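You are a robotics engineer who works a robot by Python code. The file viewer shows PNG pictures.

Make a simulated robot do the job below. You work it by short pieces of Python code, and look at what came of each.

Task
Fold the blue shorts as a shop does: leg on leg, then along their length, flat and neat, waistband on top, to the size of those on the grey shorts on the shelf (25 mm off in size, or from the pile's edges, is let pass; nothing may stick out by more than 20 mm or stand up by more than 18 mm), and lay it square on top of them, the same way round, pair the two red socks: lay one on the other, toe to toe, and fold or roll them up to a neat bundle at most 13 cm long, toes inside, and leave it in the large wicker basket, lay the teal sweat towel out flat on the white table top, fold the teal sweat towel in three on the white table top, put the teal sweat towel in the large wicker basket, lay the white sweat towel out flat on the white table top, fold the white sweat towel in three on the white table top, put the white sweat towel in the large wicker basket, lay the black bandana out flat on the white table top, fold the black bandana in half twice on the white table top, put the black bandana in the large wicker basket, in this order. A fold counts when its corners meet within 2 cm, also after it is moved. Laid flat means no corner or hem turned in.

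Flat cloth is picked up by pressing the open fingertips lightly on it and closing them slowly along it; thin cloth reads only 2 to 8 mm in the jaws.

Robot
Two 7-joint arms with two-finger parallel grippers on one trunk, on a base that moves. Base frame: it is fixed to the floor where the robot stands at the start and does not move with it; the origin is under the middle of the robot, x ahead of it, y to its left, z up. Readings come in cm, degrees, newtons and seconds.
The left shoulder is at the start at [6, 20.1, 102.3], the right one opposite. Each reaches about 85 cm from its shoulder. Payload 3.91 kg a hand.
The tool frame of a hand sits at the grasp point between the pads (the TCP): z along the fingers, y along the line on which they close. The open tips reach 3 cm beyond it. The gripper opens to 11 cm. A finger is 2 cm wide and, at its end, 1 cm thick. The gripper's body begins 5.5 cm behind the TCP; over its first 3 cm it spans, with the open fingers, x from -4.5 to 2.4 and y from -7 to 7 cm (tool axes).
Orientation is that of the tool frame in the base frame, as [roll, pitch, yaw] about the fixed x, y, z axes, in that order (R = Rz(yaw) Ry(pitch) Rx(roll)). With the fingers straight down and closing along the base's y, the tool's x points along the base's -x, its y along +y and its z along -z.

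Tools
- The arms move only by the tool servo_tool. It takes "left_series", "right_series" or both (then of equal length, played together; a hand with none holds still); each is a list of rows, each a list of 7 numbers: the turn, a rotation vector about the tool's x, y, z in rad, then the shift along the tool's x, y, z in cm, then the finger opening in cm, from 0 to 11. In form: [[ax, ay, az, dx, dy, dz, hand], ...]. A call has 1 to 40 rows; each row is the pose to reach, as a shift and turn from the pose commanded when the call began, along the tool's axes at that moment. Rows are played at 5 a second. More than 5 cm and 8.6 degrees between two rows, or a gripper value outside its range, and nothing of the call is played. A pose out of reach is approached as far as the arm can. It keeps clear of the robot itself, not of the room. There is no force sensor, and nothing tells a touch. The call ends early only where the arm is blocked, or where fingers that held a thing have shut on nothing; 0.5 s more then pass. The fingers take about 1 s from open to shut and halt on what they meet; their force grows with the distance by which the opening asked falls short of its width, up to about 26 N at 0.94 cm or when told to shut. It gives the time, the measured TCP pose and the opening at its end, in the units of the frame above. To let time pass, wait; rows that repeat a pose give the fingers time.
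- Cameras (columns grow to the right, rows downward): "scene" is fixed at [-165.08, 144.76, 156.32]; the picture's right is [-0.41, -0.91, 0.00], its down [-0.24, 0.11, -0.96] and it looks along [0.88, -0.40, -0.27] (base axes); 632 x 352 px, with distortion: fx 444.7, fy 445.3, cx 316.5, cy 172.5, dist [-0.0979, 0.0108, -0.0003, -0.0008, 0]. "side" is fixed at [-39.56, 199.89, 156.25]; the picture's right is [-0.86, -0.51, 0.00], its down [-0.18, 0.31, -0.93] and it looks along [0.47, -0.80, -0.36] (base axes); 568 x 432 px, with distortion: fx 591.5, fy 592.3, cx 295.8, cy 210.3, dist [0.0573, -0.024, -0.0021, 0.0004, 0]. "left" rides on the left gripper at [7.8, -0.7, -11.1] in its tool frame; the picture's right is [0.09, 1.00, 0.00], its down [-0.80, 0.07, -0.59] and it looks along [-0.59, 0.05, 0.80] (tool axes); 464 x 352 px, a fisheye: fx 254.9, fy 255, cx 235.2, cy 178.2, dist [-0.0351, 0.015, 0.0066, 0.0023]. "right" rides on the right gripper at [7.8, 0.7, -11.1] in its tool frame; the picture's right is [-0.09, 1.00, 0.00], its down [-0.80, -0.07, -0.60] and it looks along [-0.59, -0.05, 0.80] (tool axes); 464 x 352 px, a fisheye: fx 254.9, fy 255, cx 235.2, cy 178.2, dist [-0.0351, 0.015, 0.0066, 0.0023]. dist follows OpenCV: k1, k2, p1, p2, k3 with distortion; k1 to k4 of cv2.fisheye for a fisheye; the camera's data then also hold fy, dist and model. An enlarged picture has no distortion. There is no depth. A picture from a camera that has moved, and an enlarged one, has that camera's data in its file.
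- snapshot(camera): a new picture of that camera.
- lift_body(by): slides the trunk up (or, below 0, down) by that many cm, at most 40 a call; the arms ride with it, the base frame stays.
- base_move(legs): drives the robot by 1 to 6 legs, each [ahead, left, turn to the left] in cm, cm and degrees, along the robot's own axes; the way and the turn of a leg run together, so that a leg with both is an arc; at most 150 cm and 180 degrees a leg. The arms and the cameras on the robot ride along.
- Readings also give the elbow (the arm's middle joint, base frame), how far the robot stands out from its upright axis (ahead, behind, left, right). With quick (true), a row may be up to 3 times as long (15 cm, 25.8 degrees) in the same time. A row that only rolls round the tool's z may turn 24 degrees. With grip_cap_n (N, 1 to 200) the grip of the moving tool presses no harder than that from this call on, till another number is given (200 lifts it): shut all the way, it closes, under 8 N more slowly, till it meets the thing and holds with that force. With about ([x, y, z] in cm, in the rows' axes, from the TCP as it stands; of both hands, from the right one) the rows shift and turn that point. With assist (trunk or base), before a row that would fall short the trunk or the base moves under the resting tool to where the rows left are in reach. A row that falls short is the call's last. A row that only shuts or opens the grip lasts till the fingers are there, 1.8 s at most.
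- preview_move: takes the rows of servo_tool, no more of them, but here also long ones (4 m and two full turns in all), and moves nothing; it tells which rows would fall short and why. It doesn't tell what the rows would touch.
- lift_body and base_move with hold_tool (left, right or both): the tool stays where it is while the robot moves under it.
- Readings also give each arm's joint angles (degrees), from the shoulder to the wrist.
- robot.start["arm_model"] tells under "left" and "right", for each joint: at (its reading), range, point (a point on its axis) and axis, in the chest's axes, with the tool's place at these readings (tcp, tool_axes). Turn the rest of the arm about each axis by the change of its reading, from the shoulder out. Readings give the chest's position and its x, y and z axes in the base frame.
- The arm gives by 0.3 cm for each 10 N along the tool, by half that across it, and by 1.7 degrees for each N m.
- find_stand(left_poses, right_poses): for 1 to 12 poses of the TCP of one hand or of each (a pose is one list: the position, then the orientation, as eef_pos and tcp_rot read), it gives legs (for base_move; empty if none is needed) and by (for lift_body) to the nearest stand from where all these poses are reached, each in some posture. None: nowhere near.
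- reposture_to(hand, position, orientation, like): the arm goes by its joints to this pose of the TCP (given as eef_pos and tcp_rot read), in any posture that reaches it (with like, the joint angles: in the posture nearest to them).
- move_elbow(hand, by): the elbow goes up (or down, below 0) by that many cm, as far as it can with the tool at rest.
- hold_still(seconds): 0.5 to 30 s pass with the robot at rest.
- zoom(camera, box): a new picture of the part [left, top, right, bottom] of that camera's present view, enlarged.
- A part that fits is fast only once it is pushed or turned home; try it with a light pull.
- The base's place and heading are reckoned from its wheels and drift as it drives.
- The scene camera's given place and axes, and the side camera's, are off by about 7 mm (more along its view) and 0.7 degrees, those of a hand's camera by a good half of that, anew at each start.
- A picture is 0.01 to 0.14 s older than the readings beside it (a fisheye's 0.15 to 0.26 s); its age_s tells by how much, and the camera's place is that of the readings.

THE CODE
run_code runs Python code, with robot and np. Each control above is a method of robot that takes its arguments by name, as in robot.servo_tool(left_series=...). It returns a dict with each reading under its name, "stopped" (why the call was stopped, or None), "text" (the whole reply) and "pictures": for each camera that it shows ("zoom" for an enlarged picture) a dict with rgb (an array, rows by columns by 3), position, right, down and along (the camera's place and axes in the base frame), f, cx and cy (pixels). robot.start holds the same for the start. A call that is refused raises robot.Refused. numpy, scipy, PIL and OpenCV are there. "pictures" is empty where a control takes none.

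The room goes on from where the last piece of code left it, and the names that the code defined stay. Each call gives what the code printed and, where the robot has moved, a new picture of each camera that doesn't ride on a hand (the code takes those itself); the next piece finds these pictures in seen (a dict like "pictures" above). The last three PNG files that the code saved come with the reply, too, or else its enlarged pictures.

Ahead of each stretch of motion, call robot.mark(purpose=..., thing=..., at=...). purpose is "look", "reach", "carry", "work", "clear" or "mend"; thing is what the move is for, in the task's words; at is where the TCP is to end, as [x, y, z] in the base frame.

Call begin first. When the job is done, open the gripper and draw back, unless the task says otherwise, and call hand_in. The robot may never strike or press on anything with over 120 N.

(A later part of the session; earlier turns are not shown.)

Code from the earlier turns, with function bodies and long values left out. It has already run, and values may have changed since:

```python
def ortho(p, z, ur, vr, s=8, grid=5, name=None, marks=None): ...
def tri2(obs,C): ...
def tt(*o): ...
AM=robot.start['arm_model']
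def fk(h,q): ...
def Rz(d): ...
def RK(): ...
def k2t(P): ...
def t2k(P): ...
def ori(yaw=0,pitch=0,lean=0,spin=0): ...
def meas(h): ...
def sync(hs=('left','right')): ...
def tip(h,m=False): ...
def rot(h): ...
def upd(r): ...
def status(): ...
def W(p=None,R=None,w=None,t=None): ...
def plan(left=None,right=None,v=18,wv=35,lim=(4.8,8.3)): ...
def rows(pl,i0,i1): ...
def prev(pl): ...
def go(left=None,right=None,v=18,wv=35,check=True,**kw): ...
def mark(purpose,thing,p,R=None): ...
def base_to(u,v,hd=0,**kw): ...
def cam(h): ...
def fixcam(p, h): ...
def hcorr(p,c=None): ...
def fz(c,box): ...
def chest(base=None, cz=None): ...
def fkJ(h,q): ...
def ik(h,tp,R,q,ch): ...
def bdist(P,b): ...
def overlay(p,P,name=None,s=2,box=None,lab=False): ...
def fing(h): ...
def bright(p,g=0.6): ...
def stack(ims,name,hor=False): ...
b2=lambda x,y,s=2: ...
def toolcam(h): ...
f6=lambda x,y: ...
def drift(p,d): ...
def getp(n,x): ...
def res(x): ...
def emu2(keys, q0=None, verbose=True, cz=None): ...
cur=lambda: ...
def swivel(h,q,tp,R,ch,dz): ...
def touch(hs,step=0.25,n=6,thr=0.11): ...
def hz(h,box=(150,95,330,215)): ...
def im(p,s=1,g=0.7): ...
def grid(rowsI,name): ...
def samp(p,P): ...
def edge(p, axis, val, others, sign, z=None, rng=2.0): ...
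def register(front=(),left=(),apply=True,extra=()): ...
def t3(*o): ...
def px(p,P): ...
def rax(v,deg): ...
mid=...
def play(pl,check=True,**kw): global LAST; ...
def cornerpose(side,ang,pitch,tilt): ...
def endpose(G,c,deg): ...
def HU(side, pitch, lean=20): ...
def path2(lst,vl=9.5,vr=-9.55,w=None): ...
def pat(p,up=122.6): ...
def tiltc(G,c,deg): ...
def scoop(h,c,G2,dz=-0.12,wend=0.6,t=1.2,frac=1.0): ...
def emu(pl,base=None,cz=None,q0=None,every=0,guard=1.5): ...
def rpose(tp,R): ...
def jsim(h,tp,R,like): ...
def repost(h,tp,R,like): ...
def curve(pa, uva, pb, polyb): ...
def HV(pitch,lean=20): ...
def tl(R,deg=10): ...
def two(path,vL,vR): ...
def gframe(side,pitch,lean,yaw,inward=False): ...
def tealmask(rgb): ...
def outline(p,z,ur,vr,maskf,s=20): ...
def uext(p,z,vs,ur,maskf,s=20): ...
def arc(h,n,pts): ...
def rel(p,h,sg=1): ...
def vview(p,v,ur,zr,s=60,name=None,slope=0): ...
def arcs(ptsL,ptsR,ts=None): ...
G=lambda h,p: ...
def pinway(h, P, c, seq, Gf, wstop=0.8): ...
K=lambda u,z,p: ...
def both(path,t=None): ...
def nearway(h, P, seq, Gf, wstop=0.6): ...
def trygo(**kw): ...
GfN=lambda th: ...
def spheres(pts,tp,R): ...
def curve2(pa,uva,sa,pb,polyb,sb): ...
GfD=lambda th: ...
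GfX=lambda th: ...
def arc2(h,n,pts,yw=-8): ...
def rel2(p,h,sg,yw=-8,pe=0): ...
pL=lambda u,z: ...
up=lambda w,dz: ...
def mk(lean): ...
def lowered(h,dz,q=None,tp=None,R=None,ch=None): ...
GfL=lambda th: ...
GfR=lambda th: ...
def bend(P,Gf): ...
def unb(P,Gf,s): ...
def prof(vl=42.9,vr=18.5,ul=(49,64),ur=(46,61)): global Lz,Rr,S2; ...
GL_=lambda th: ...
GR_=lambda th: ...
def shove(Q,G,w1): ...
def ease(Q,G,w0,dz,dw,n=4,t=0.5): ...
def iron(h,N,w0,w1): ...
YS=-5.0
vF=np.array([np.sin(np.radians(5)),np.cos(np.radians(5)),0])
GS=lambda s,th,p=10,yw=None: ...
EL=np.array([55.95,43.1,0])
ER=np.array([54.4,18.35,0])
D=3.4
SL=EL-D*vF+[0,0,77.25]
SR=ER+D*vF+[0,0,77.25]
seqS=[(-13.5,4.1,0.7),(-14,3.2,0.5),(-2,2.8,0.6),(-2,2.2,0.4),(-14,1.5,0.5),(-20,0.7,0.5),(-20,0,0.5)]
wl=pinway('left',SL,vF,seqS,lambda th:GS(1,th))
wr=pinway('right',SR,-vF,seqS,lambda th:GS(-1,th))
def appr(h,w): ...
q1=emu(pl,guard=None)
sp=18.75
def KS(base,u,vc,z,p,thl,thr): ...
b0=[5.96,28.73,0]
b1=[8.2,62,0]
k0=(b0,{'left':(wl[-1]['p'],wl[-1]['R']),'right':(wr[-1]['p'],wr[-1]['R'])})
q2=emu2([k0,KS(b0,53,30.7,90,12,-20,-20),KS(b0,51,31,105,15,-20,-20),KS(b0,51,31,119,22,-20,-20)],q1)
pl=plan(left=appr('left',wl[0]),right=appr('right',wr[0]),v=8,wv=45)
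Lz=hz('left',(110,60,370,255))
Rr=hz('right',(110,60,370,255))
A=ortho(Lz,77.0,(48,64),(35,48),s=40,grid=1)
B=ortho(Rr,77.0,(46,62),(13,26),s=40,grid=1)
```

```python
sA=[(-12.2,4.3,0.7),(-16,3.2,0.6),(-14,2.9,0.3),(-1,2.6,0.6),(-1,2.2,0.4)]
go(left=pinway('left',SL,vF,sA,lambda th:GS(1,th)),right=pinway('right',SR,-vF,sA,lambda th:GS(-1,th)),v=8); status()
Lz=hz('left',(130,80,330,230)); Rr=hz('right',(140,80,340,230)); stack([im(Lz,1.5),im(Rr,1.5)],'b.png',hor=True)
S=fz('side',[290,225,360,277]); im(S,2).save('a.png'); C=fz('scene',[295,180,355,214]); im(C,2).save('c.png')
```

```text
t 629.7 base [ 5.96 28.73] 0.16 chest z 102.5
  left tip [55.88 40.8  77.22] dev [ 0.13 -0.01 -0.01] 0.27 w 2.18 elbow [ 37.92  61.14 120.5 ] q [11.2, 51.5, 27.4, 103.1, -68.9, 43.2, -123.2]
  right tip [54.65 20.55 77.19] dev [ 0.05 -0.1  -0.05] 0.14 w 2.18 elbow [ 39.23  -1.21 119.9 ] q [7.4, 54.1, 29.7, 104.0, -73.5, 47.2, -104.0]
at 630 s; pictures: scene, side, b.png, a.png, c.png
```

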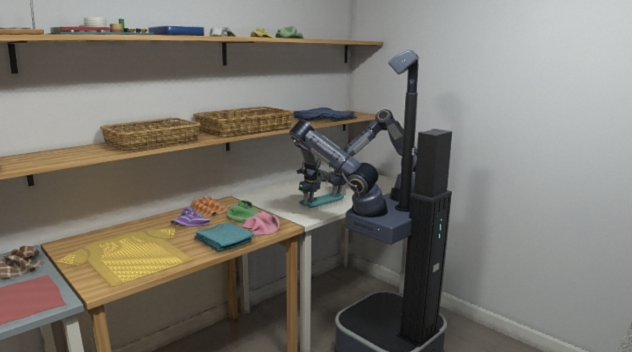

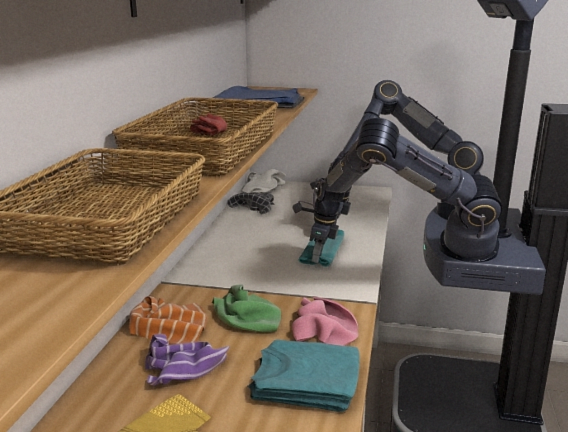

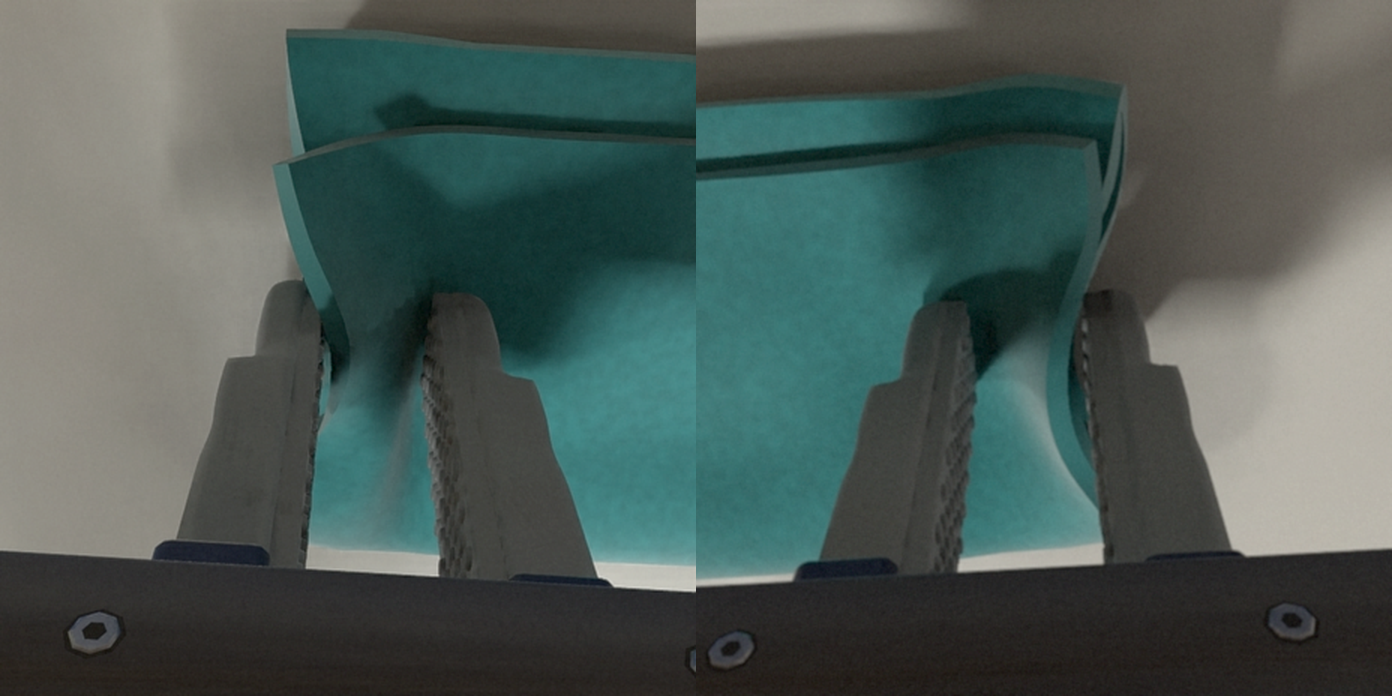

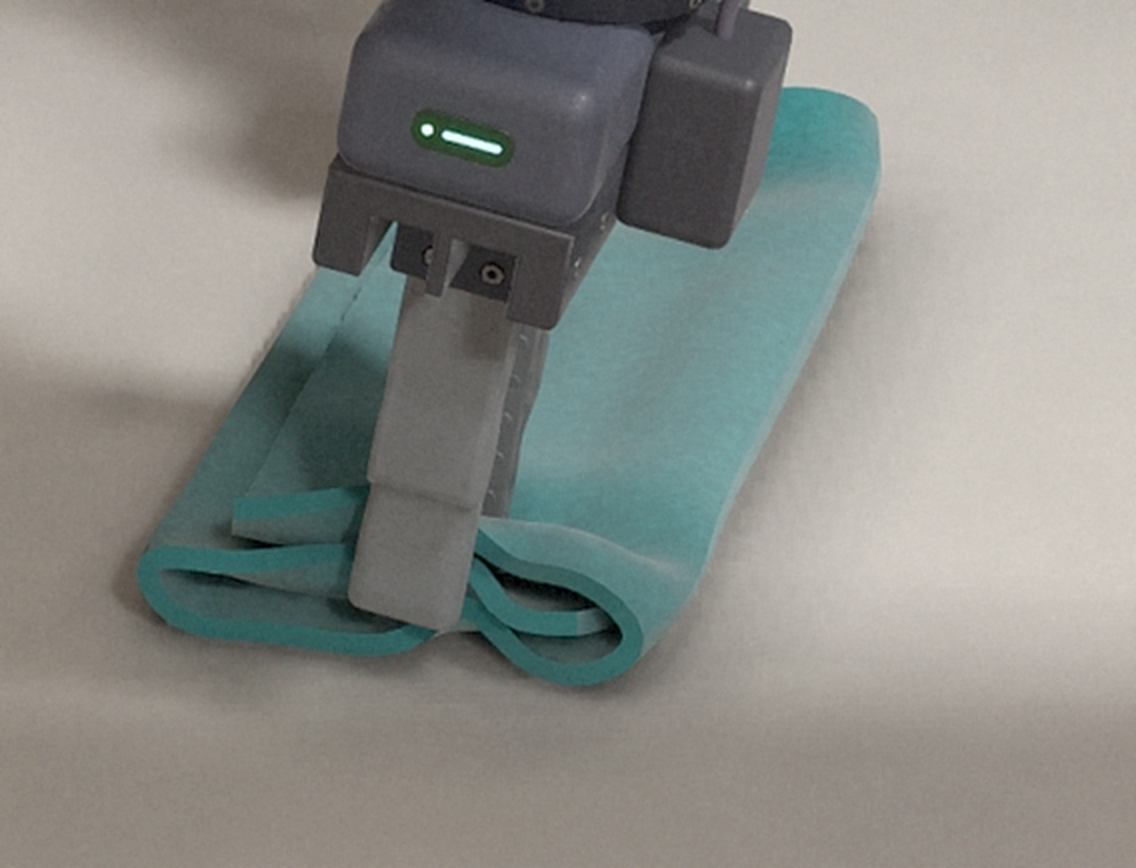

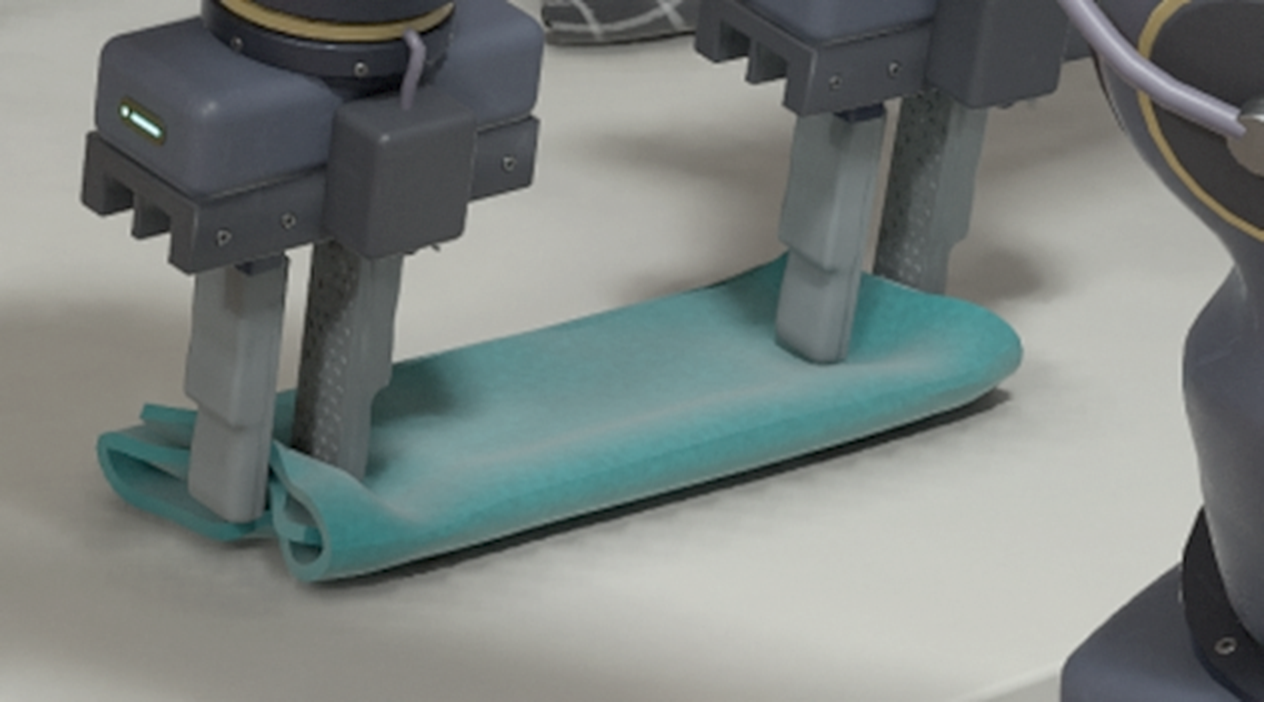

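```python
def resc(S_,s):
    c=s*vF; o=pinway(None,S_,c,[(-2,4.2,0.6)],lambda th:GS(s,th,5))
    P=S_+[0,0,-0.27]
    o+=pinway(None,P,c,[(-11,4.3,0.6),(-14.5,3.1,0.6),(-17,2.4,0.5)],lambda th:GS(s,th,1.5))
    o+=pinway(None,S_+[0,0,-0.1],c,[(5,2.1,0.8)],lambda th:GS(s,th,1.5))
    return o
pl=plan(left=resc(SL,1),right=resc(SR,-1),v=8); emu(pl); play(pl); status()
Lz=hz('left',(130,80,330,230)); Rr=hz('right',(140,80,340,230)); stack([im(Lz,1.5),im(Rr,1.5)],'b.png',hor=True)
S=fz('side',[290,225,360,277]); im(S,2).save('a.png'); C=fz('scene',[295,180,355,214]); im(C,2).save('c.png')
```

```text
left rows 18 q [   7.   56.   27.   95.  -62.   56. -129.] elbow [ 40.  59. 119.] wrist [ 55.  39. 101.] err 0.04 {'table': 7.0}
right rows 18 q [   5.   59.   31.   94.  -63.   60. -113.] elbow [ 41.   0. 118.] wrist [ 54.  23. 101.] err 0.03 {'table': 7.0}
arm-arm 3.2
t 633.8 base [ 5.96 28.73] 0.16 chest z 102.5
  left tip [55.91 40.76 77.28] dev [0.16 0.   0.04] 0.24 w 2.16 elbow [ 39.67  58.74 119.3 ] q [6.6, 55.7, 27.0, 94.4, -61.3, 56.6, -129.2]
  right tip [54.66 20.64 77.22] dev [ 0.06 -0.06 -0.02] 0.1 w 2.12 elbow [ 40.8    0.63 118.3 ] q [4.6, 58.5, 30.4, 94.3, -63.0, 59.6, -113.7]
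at 634 s; pictures: scene, side, b.png, a.png, c.png
```

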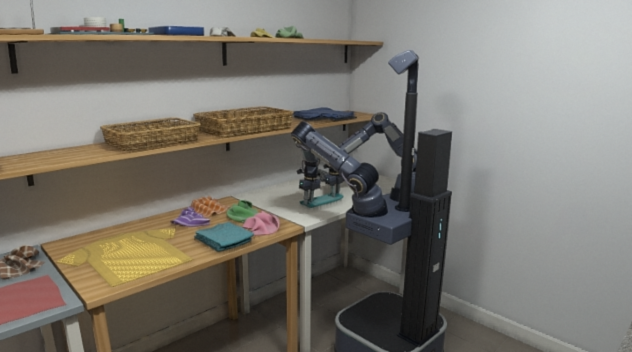

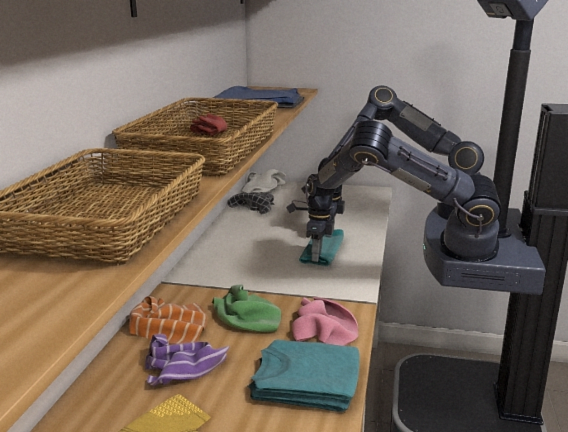

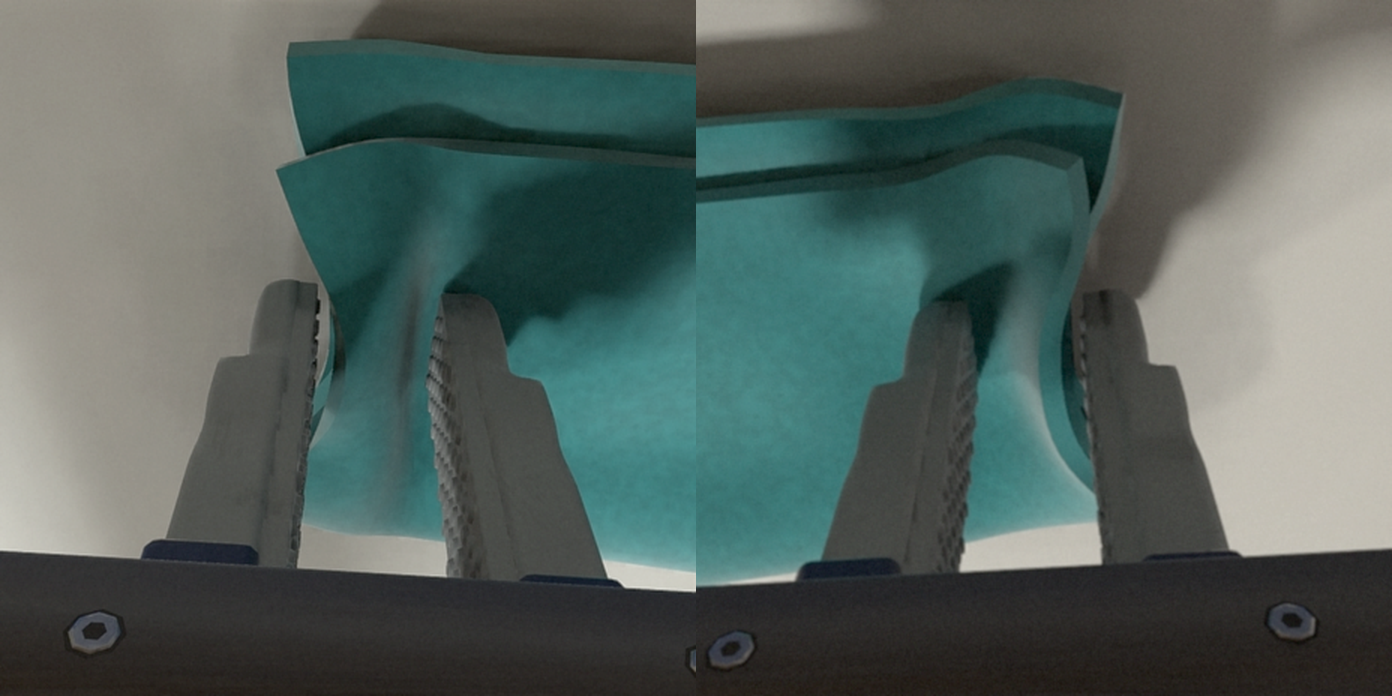

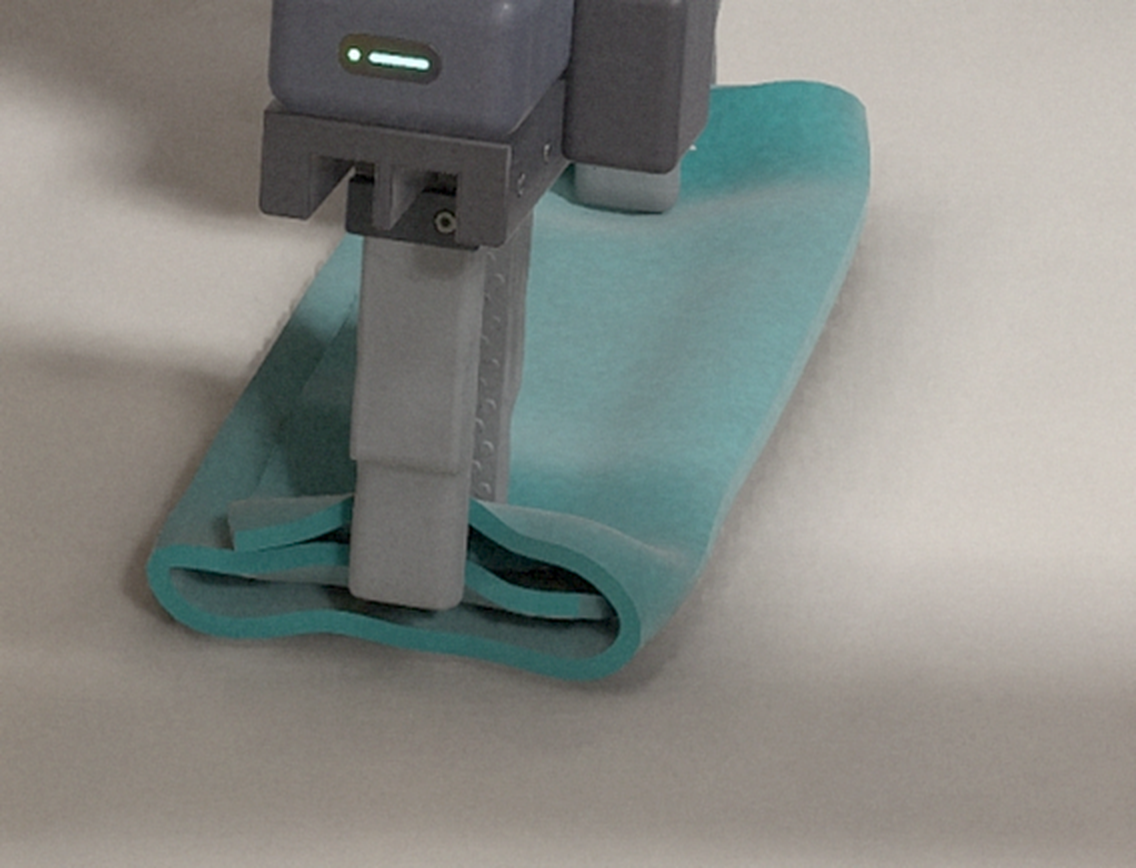

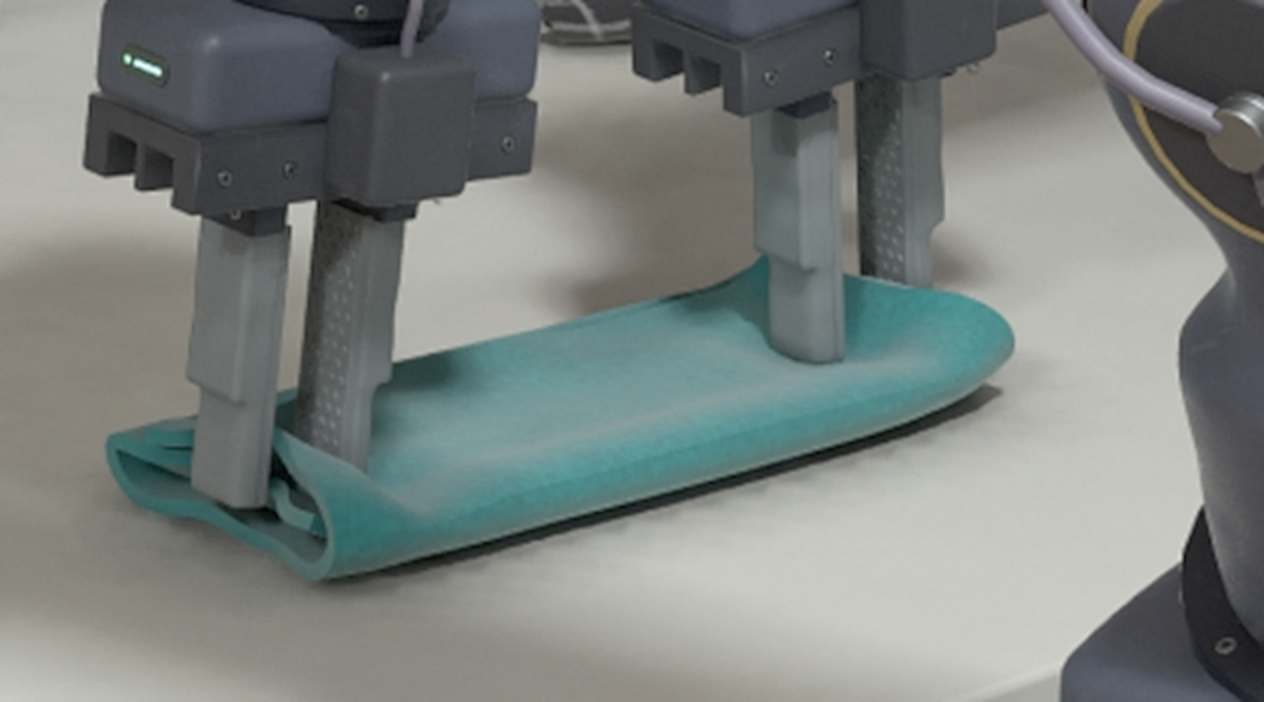

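```python
poly=[(125,490),(160,510),(205,514),(250,535),(290,560),(320,572)]
for q in [(250,628),(330,620),(400,633),(460,648),(560,670)]: print(curve2(S,q,2,C,poly,2))
poly=[(115,455),(160,458),(195,465)]
print('inner',curve2(S,(340,555),2,C,poly,2)); print('top',curve2(S,(480,508),2,C,[(272,432),(300,460),(325,490)],2))
Lf=cam('left'); Rf=cam('right'); stack([im(Lf,1.5),im(Rf,1.5)],'a.png',hor=True)
```

```text
(array([58.84, 42.36, 76.78]), 0.0)
(array([57.53, 41.11, 76.39]), 0.12)
(array([55.47, 45.79, 78.65]), 0.0)
(array([54.38, 45.65, 78.4 ]), 0.0)
(array([53.11, 41.42, 76.03]), 0.04)
inner (array([57.23, 41.89, 78.08]), 0.24)
top (array([54.72, 41.14, 79.05]), 0.0)
at 634 s; pictures: a.png
```

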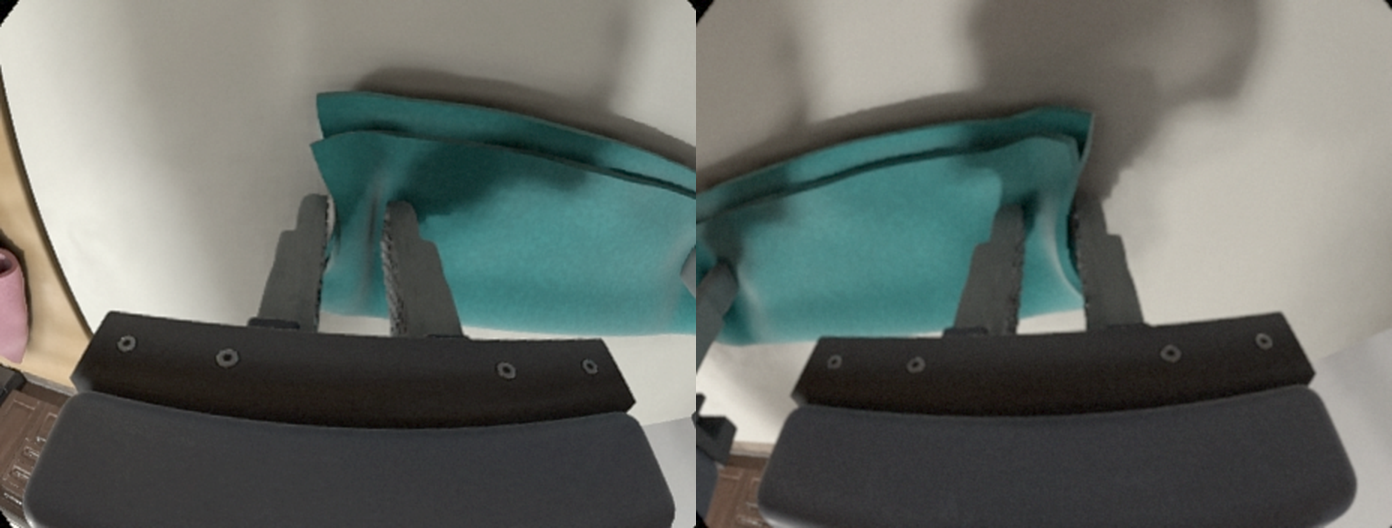

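```python
go(left=pinway('left',SL+[0,0,-0.4],vF,[(-15,2.5,0.8),(-21,1.6,0.6),(-22,0.8,0.5),(-22,0,0.5)],lambda th:GS(1,th,2),wstop=1.0),
   right=pinway('right',SR+[0,0,-0.15],-vF,[(-10,2.0,0.8),(-18,1.5,0.6),(-20,0.7,0.5),(-20,0,0.5)],lambda th:GS(-1,th,2),wstop=0.9),v=8); status()
Lz=hz('left',(130,80,330,230)); Rr=hz('right',(140,80,340,230)); stack([im(Lz,1.5),im(Rr,1.5)],'b.png',hor=True)
S=fz('side',[290,225,360,277]); im(S,2).save('a.png'); C=fz('scene',[295,180,355,214]); im(C,2).save('c.png')
```

```text
t 637.3 base [ 5.97 28.74] 0.16 chest z 102.5
  left tip [55.89 40.2  76.75] dev [0.19 0.02 0.09] 0.12 w 1.28 elbow [ 36.92  68.72 114.1 ] q [30.0, 58.6, 41.9, 95.4, -49.1, 45.6, -150.7]
  right tip [54.72 21.21 77.02] dev [ 0.07 -0.11  0.08] 0.31 w 0.74 elbow [ 37.99  -8.78 115.3 ] q [25.2, 57.7, 41.2, 101.2, -58.7, 41.0, -126.5]
at 637 s; pictures: scene, side, b.png, a.png, c.png
```

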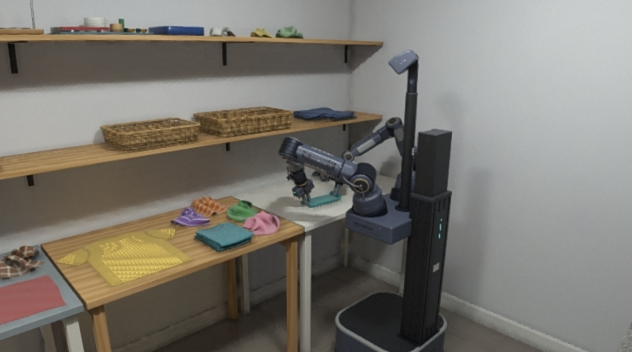

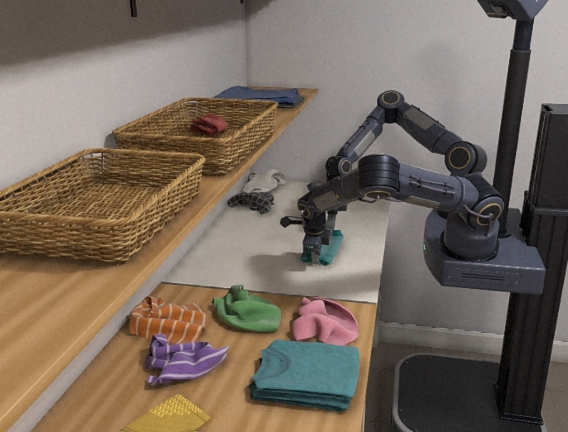

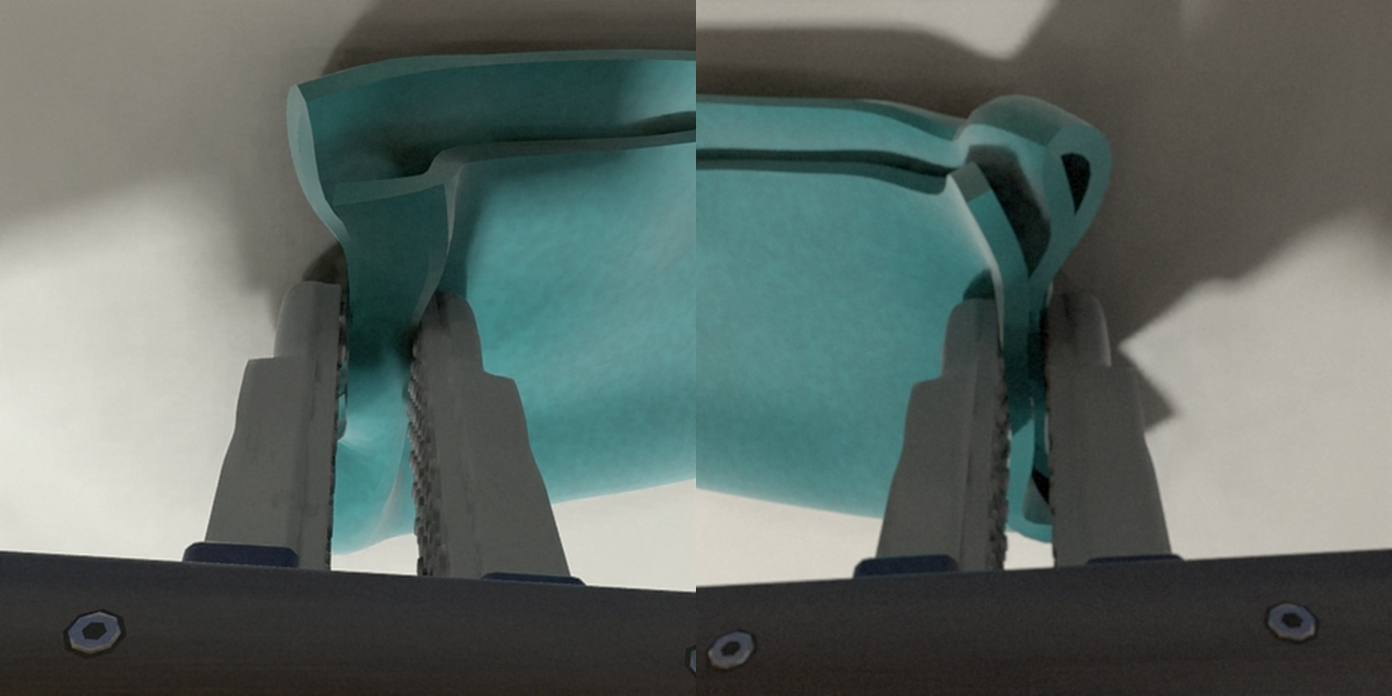

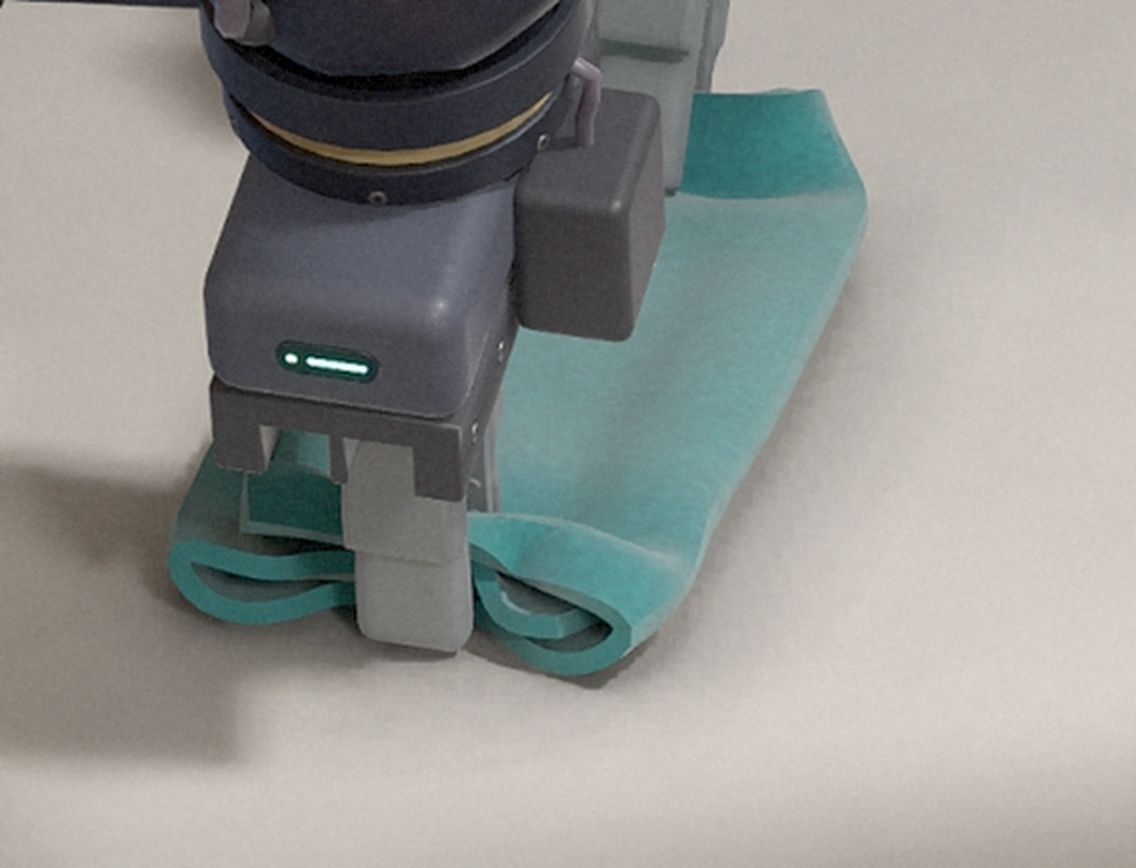

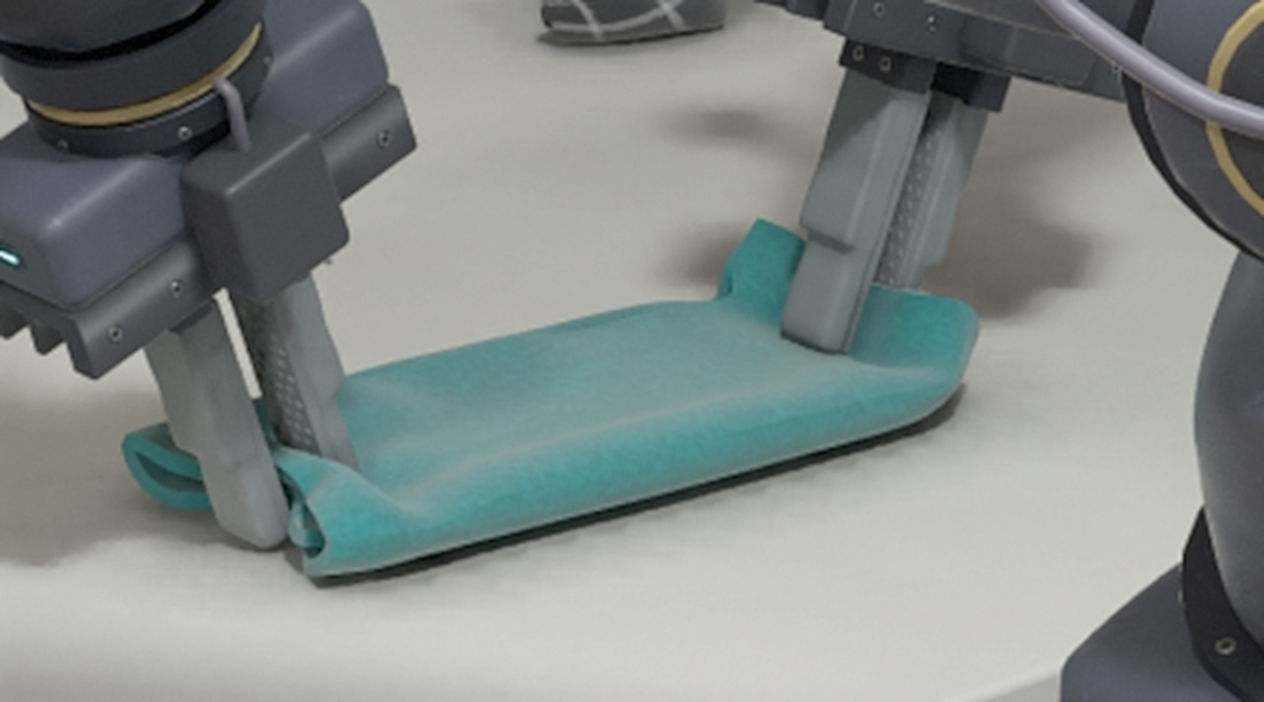

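```python
sp=np.linalg.norm(tip('left')-tip('right')); print(sp)
def KW(u,vc,z,p,thl,thr,yw=0,t=None,w=None,s=None):
    d=np.array([-np.sin(np.radians(yw)),np.cos(np.radians(yw)),0])*(sp if s is None else s)/2; c=np.array([u,vc,z])
    return W(c+d,GS(1,thl,p,yw),w,t),W(c-d,GS(-1,thr,p,yw),w,t)
def two(ks): return dict(left=[k[0] for k in ks],right=[k[1] for k in ks])
mark('carry','teal sweat towel',[54,40.2,90])
pl=plan(**two([KW(55.2,30.7,79,3,-22,-20,-3.5,0.8),KW(53.5,30.7,90,6,-22,-20,-2)]),v=10); emu(pl); play(pl); status()
Lf=cam('left'); Rf=cam('right'); stack([im(Lf,1.5),im(Rf,1.5)],'b.png',hor=True)
S=fz('side',[285,170,375,240]); im(S,2).save('a.png'); C=fz('scene',[295,155,355,195]); im(C,2).save('c.png')
```

```text
18.88944012623287
left rows 12 q [  33.   40.   52.  103.  -40.   51. -146.] elbow [ 30.  69. 123.] wrist [ 52.  49. 112.] err 0.03 {'table': 6.3}
right rows 12 q [  28.   42.   54.  105.  -48.   51. -129.] elbow [ 32. -10. 122.] wrist [ 50.  13. 112.] err 0.03 {'table': 6.8}
arm-arm 12.3
t 640.3 base [ 5.96 28.73] 0.16 chest z 102.49
  left tip [53.98 40.16 90.  ] dev [ 0.15  0.02 -0.  ] 0.2 w 1.07 elbow [ 30.25  68.97 122.8 ] q [32.6, 40.2, 52.3, 102.6, -39.1, 51.0, -145.9]
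  right tip [53.18 21.22 89.94] dev [ 0.01 -0.04 -0.06] 0.33 w 0.7 elbow [ 32.    -9.55 122.8 ] q [27.3, 41.5, 53.5, 104.9, -47.0, 50.7, -129.8]
at 640 s; pictures: scene, side, b.png, a.png, c.png
```

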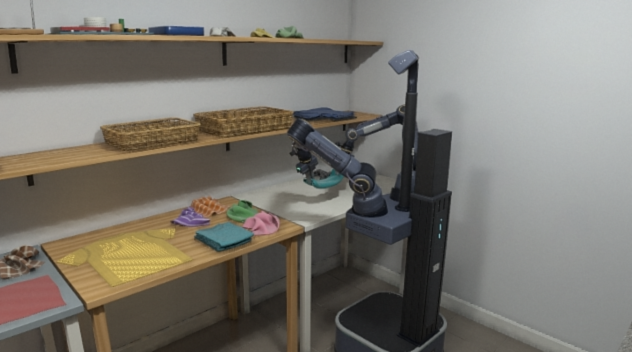

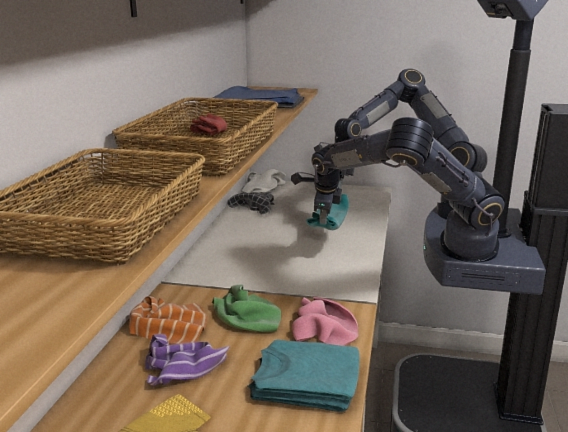

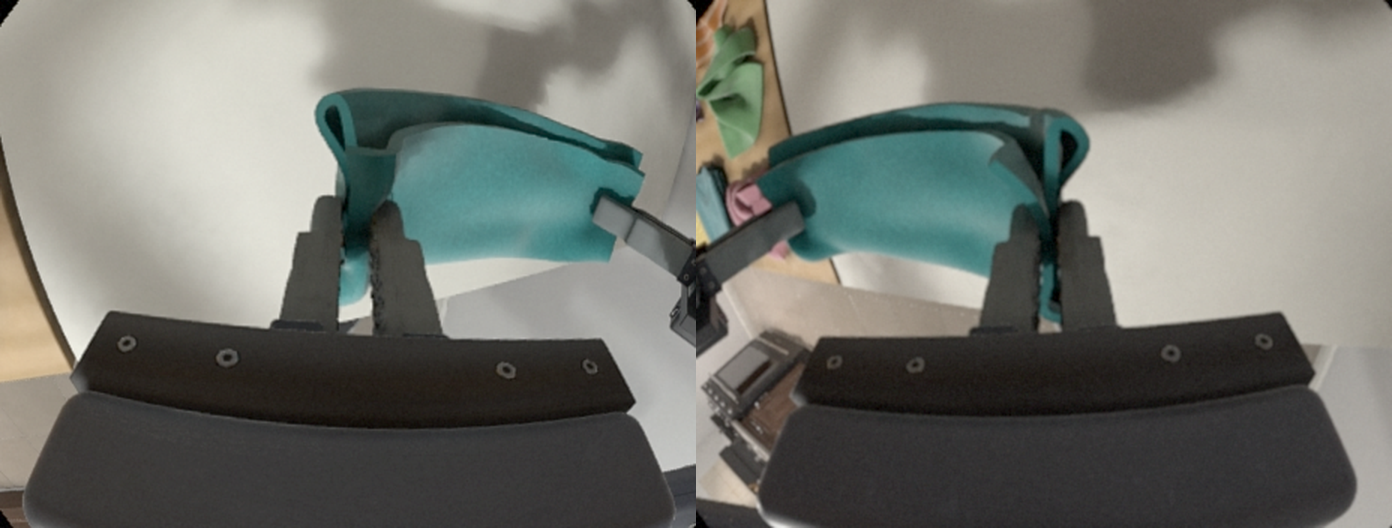

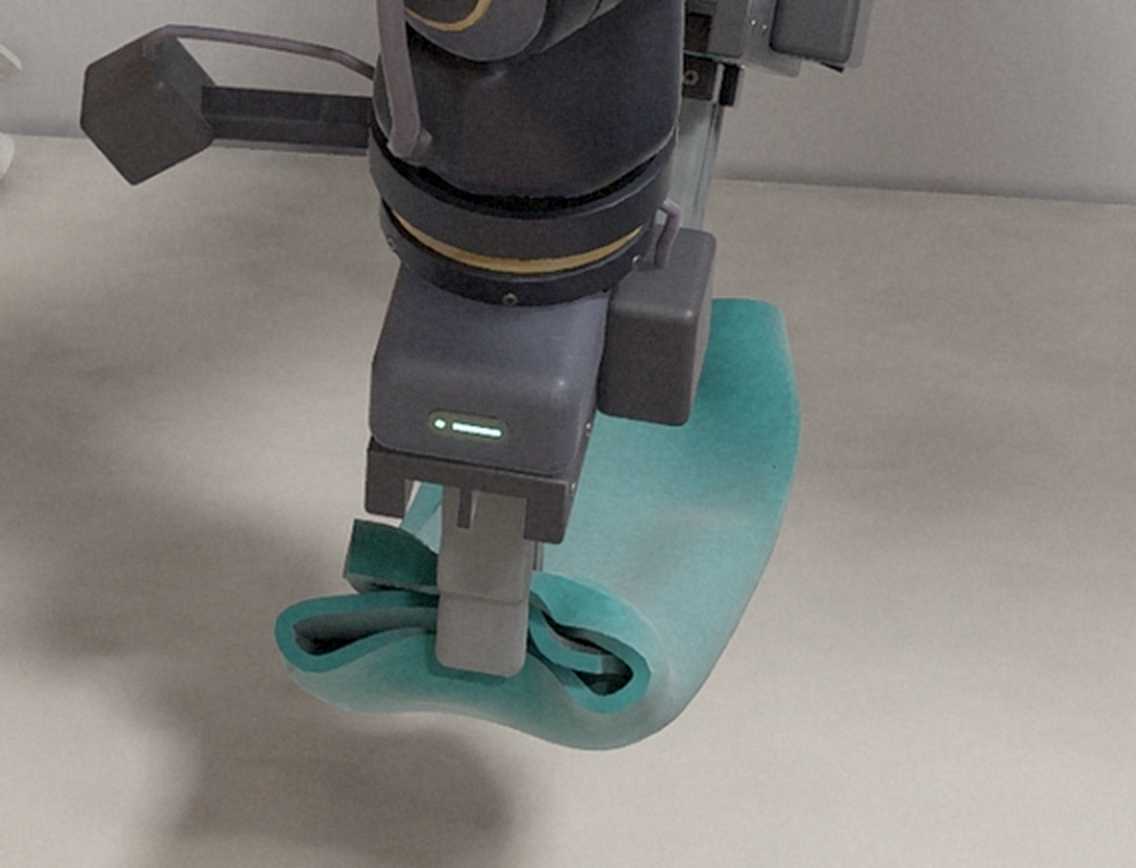

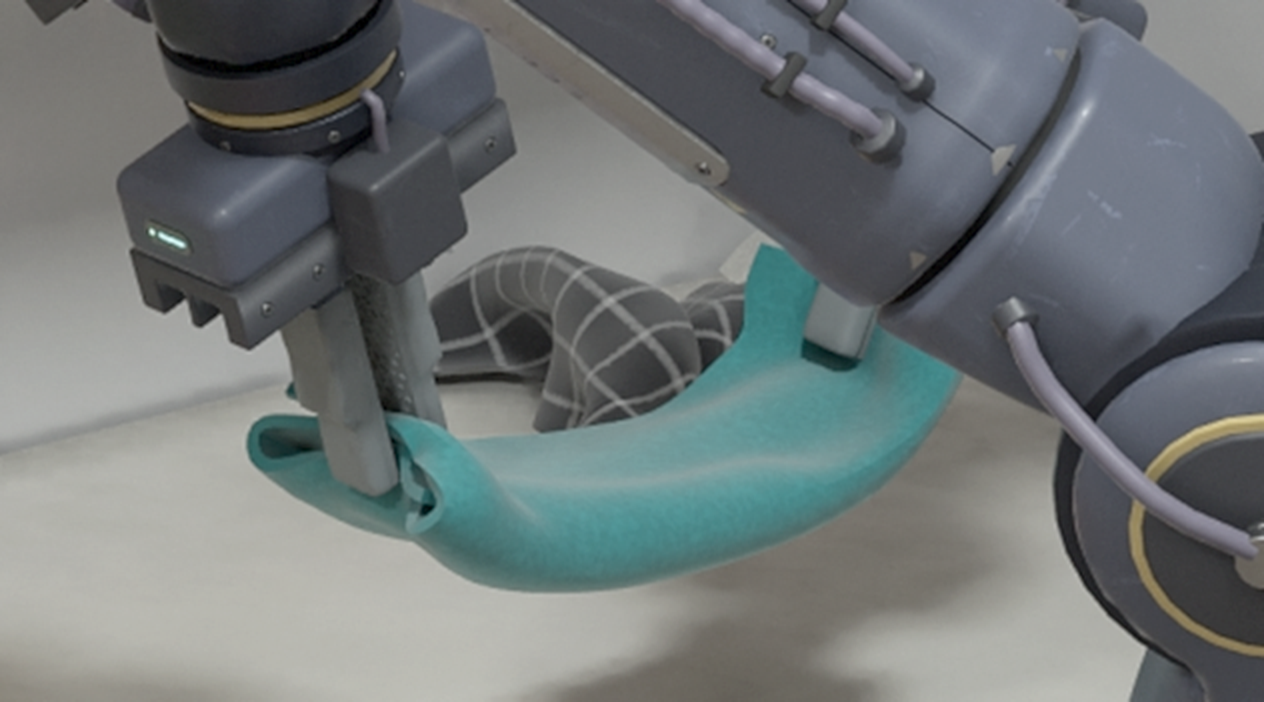

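```python
sp=19.5
mark('carry','teal sweat towel',[53.2,74,133.4])
pl=plan(**two([KW(51.5,31,105,10,-22,-20),KW(51,31,121.5,16,-22,-20)]),v=14); emu(pl); play(pl)
upd(robot.lift_body(by=11.9)); sync(); base_to(8.2,62.0,0); status()
Lf=cam('left'); Rf=cam('right'); stack([im(Lf,1.5),im(Rf,1.5)],'b.png',hor=True)
S=fz('side',[200,20,380,160]); im(S,2).save('a.png')
```

```text
left rows 14 q [  31.   15.   70.   75.  -22.   85. -144.] elbow [ 19.  64. 132.] wrist [ 44.  49. 142.] err 0.02 {'shelf': 6.2, 'bfront': 6.8}
right rows 14 q [  20.   20.   71.   74.  -31.   87. -134.] elbow [ 23.  -6. 131.] wrist [ 45.  14. 143.] err 0.02 {'shelf': 6.7}
arm-arm 12.3
t 648.4 base [ 8.15 61.41] 0.06 chest z 114.39
  left tip [ 53.32  73.57 133.33] dev [0. 0. 0.] 0.0 w 0.49 elbow [ 21.74  97.2  143.5 ] q [30.4, 15.2, 69.4, 75.1, -22.0, 85.2, -144.2]
  right tip [ 53.3   54.11 133.34] dev [0. 0. 0.] 0.0 w 0.7 elbow [ 25.35  26.75 142.7 ] q [20.8, 20.5, 71.3, 74.3, -31.1, 87.2, -134.0]
at 648 s; pictures: scene, side, b.png, a.png
```

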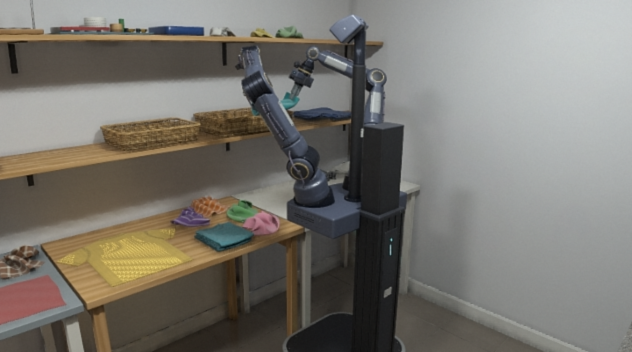

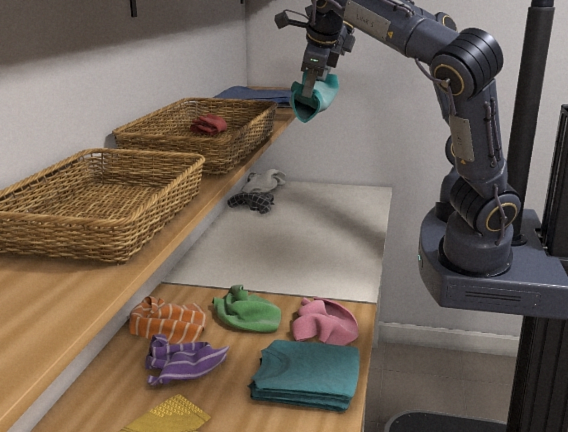

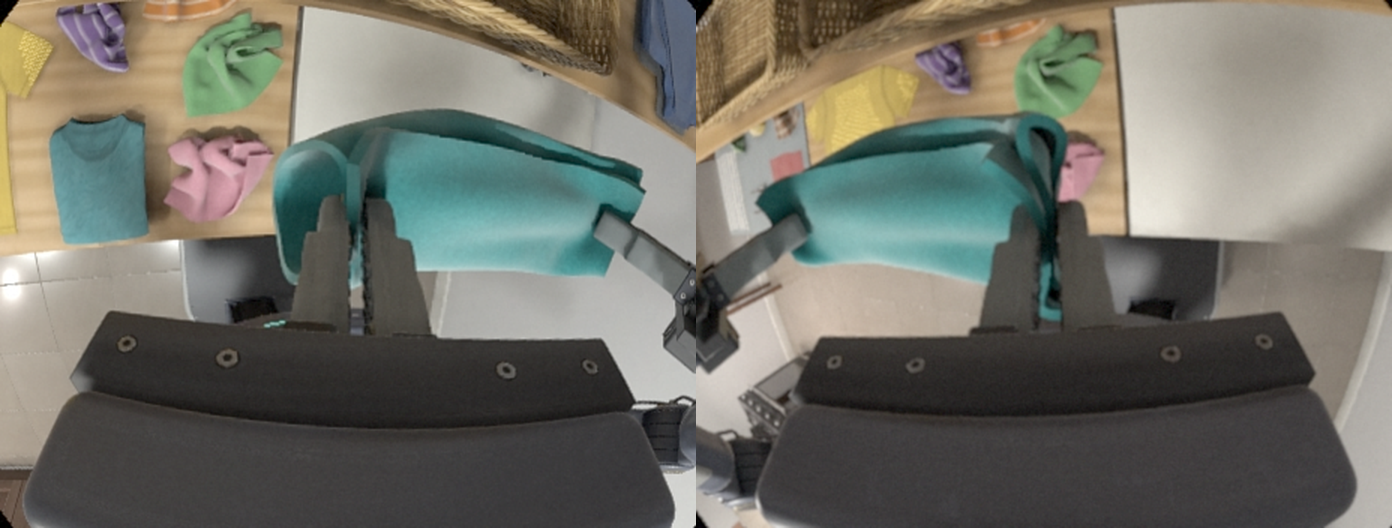

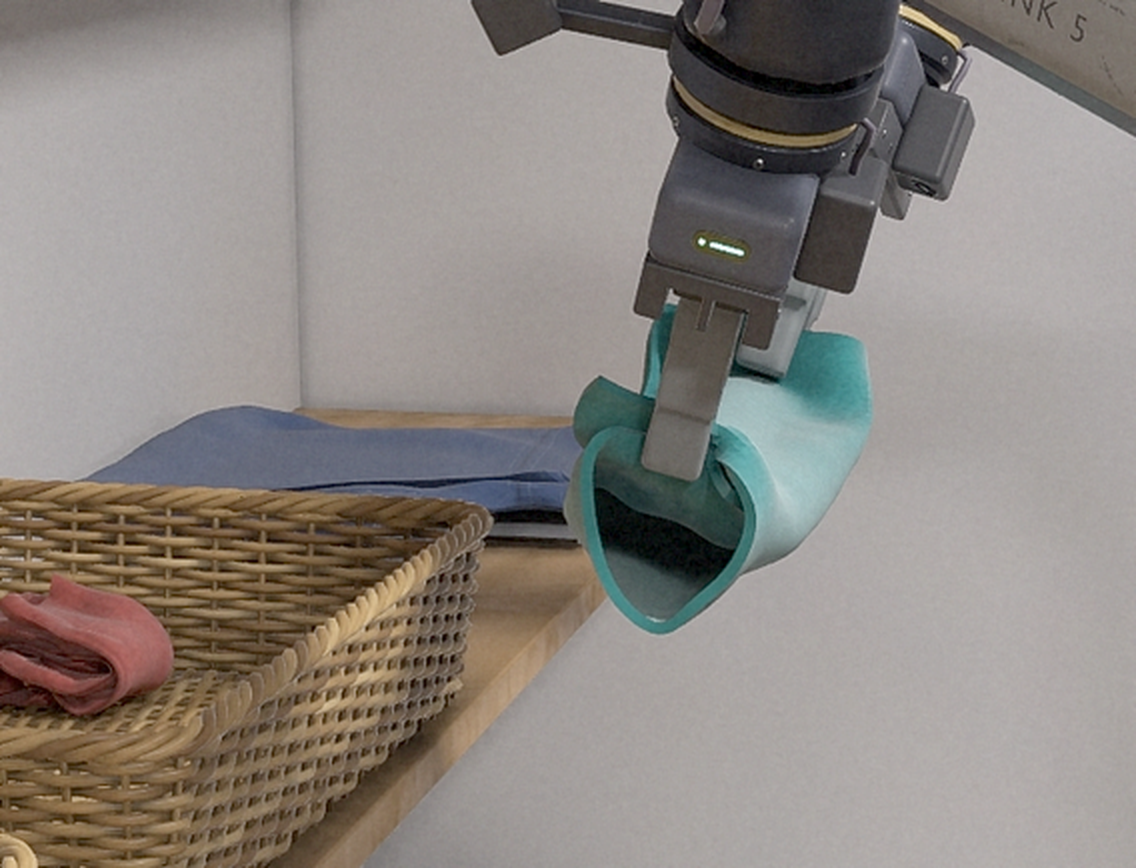

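```python
Rz1=hz('right',(260,0,464,175)); 
e1=edge(Rz1,0,35.9,[55,50,45,40,35,30,25],1); e2=edge(Rz1,1,60.7,[39,43,47,51,55,59,63,67],-1,rng=2.0); print(e1.round(2).T,e2.round(2).T)
register([e1],[e2],apply=False)
ortho(Rz1,76,(30,75),(20,70),s=16,name='a.png')
```

```text
[[55.   50.   45.   40.   35.   30.   25.  ]
 [35.9  35.95 35.9  36.   36.1  35.95 34.35]
 [ 9.45  8.24  8.12  6.31  4.27  0.64  0.24]] [[39.   43.   47.   51.   55.   59.   63.   67.  ]
 [61.25 61.2  61.2  61.2  61.2  61.2  61.2  61.3 ]
 [11.66 11.17 10.65  9.05  9.16  8.79  8.84 10.01]]
delta [-0.24 -0.33] -0.18 res [-0.04 -0.   -0.07  0.01  0.1   0.08  0.01  0.   -0.01 -0.03 -0.04 -0.05  0.04 -0.01]
at 648 s; pictures: a.png
```

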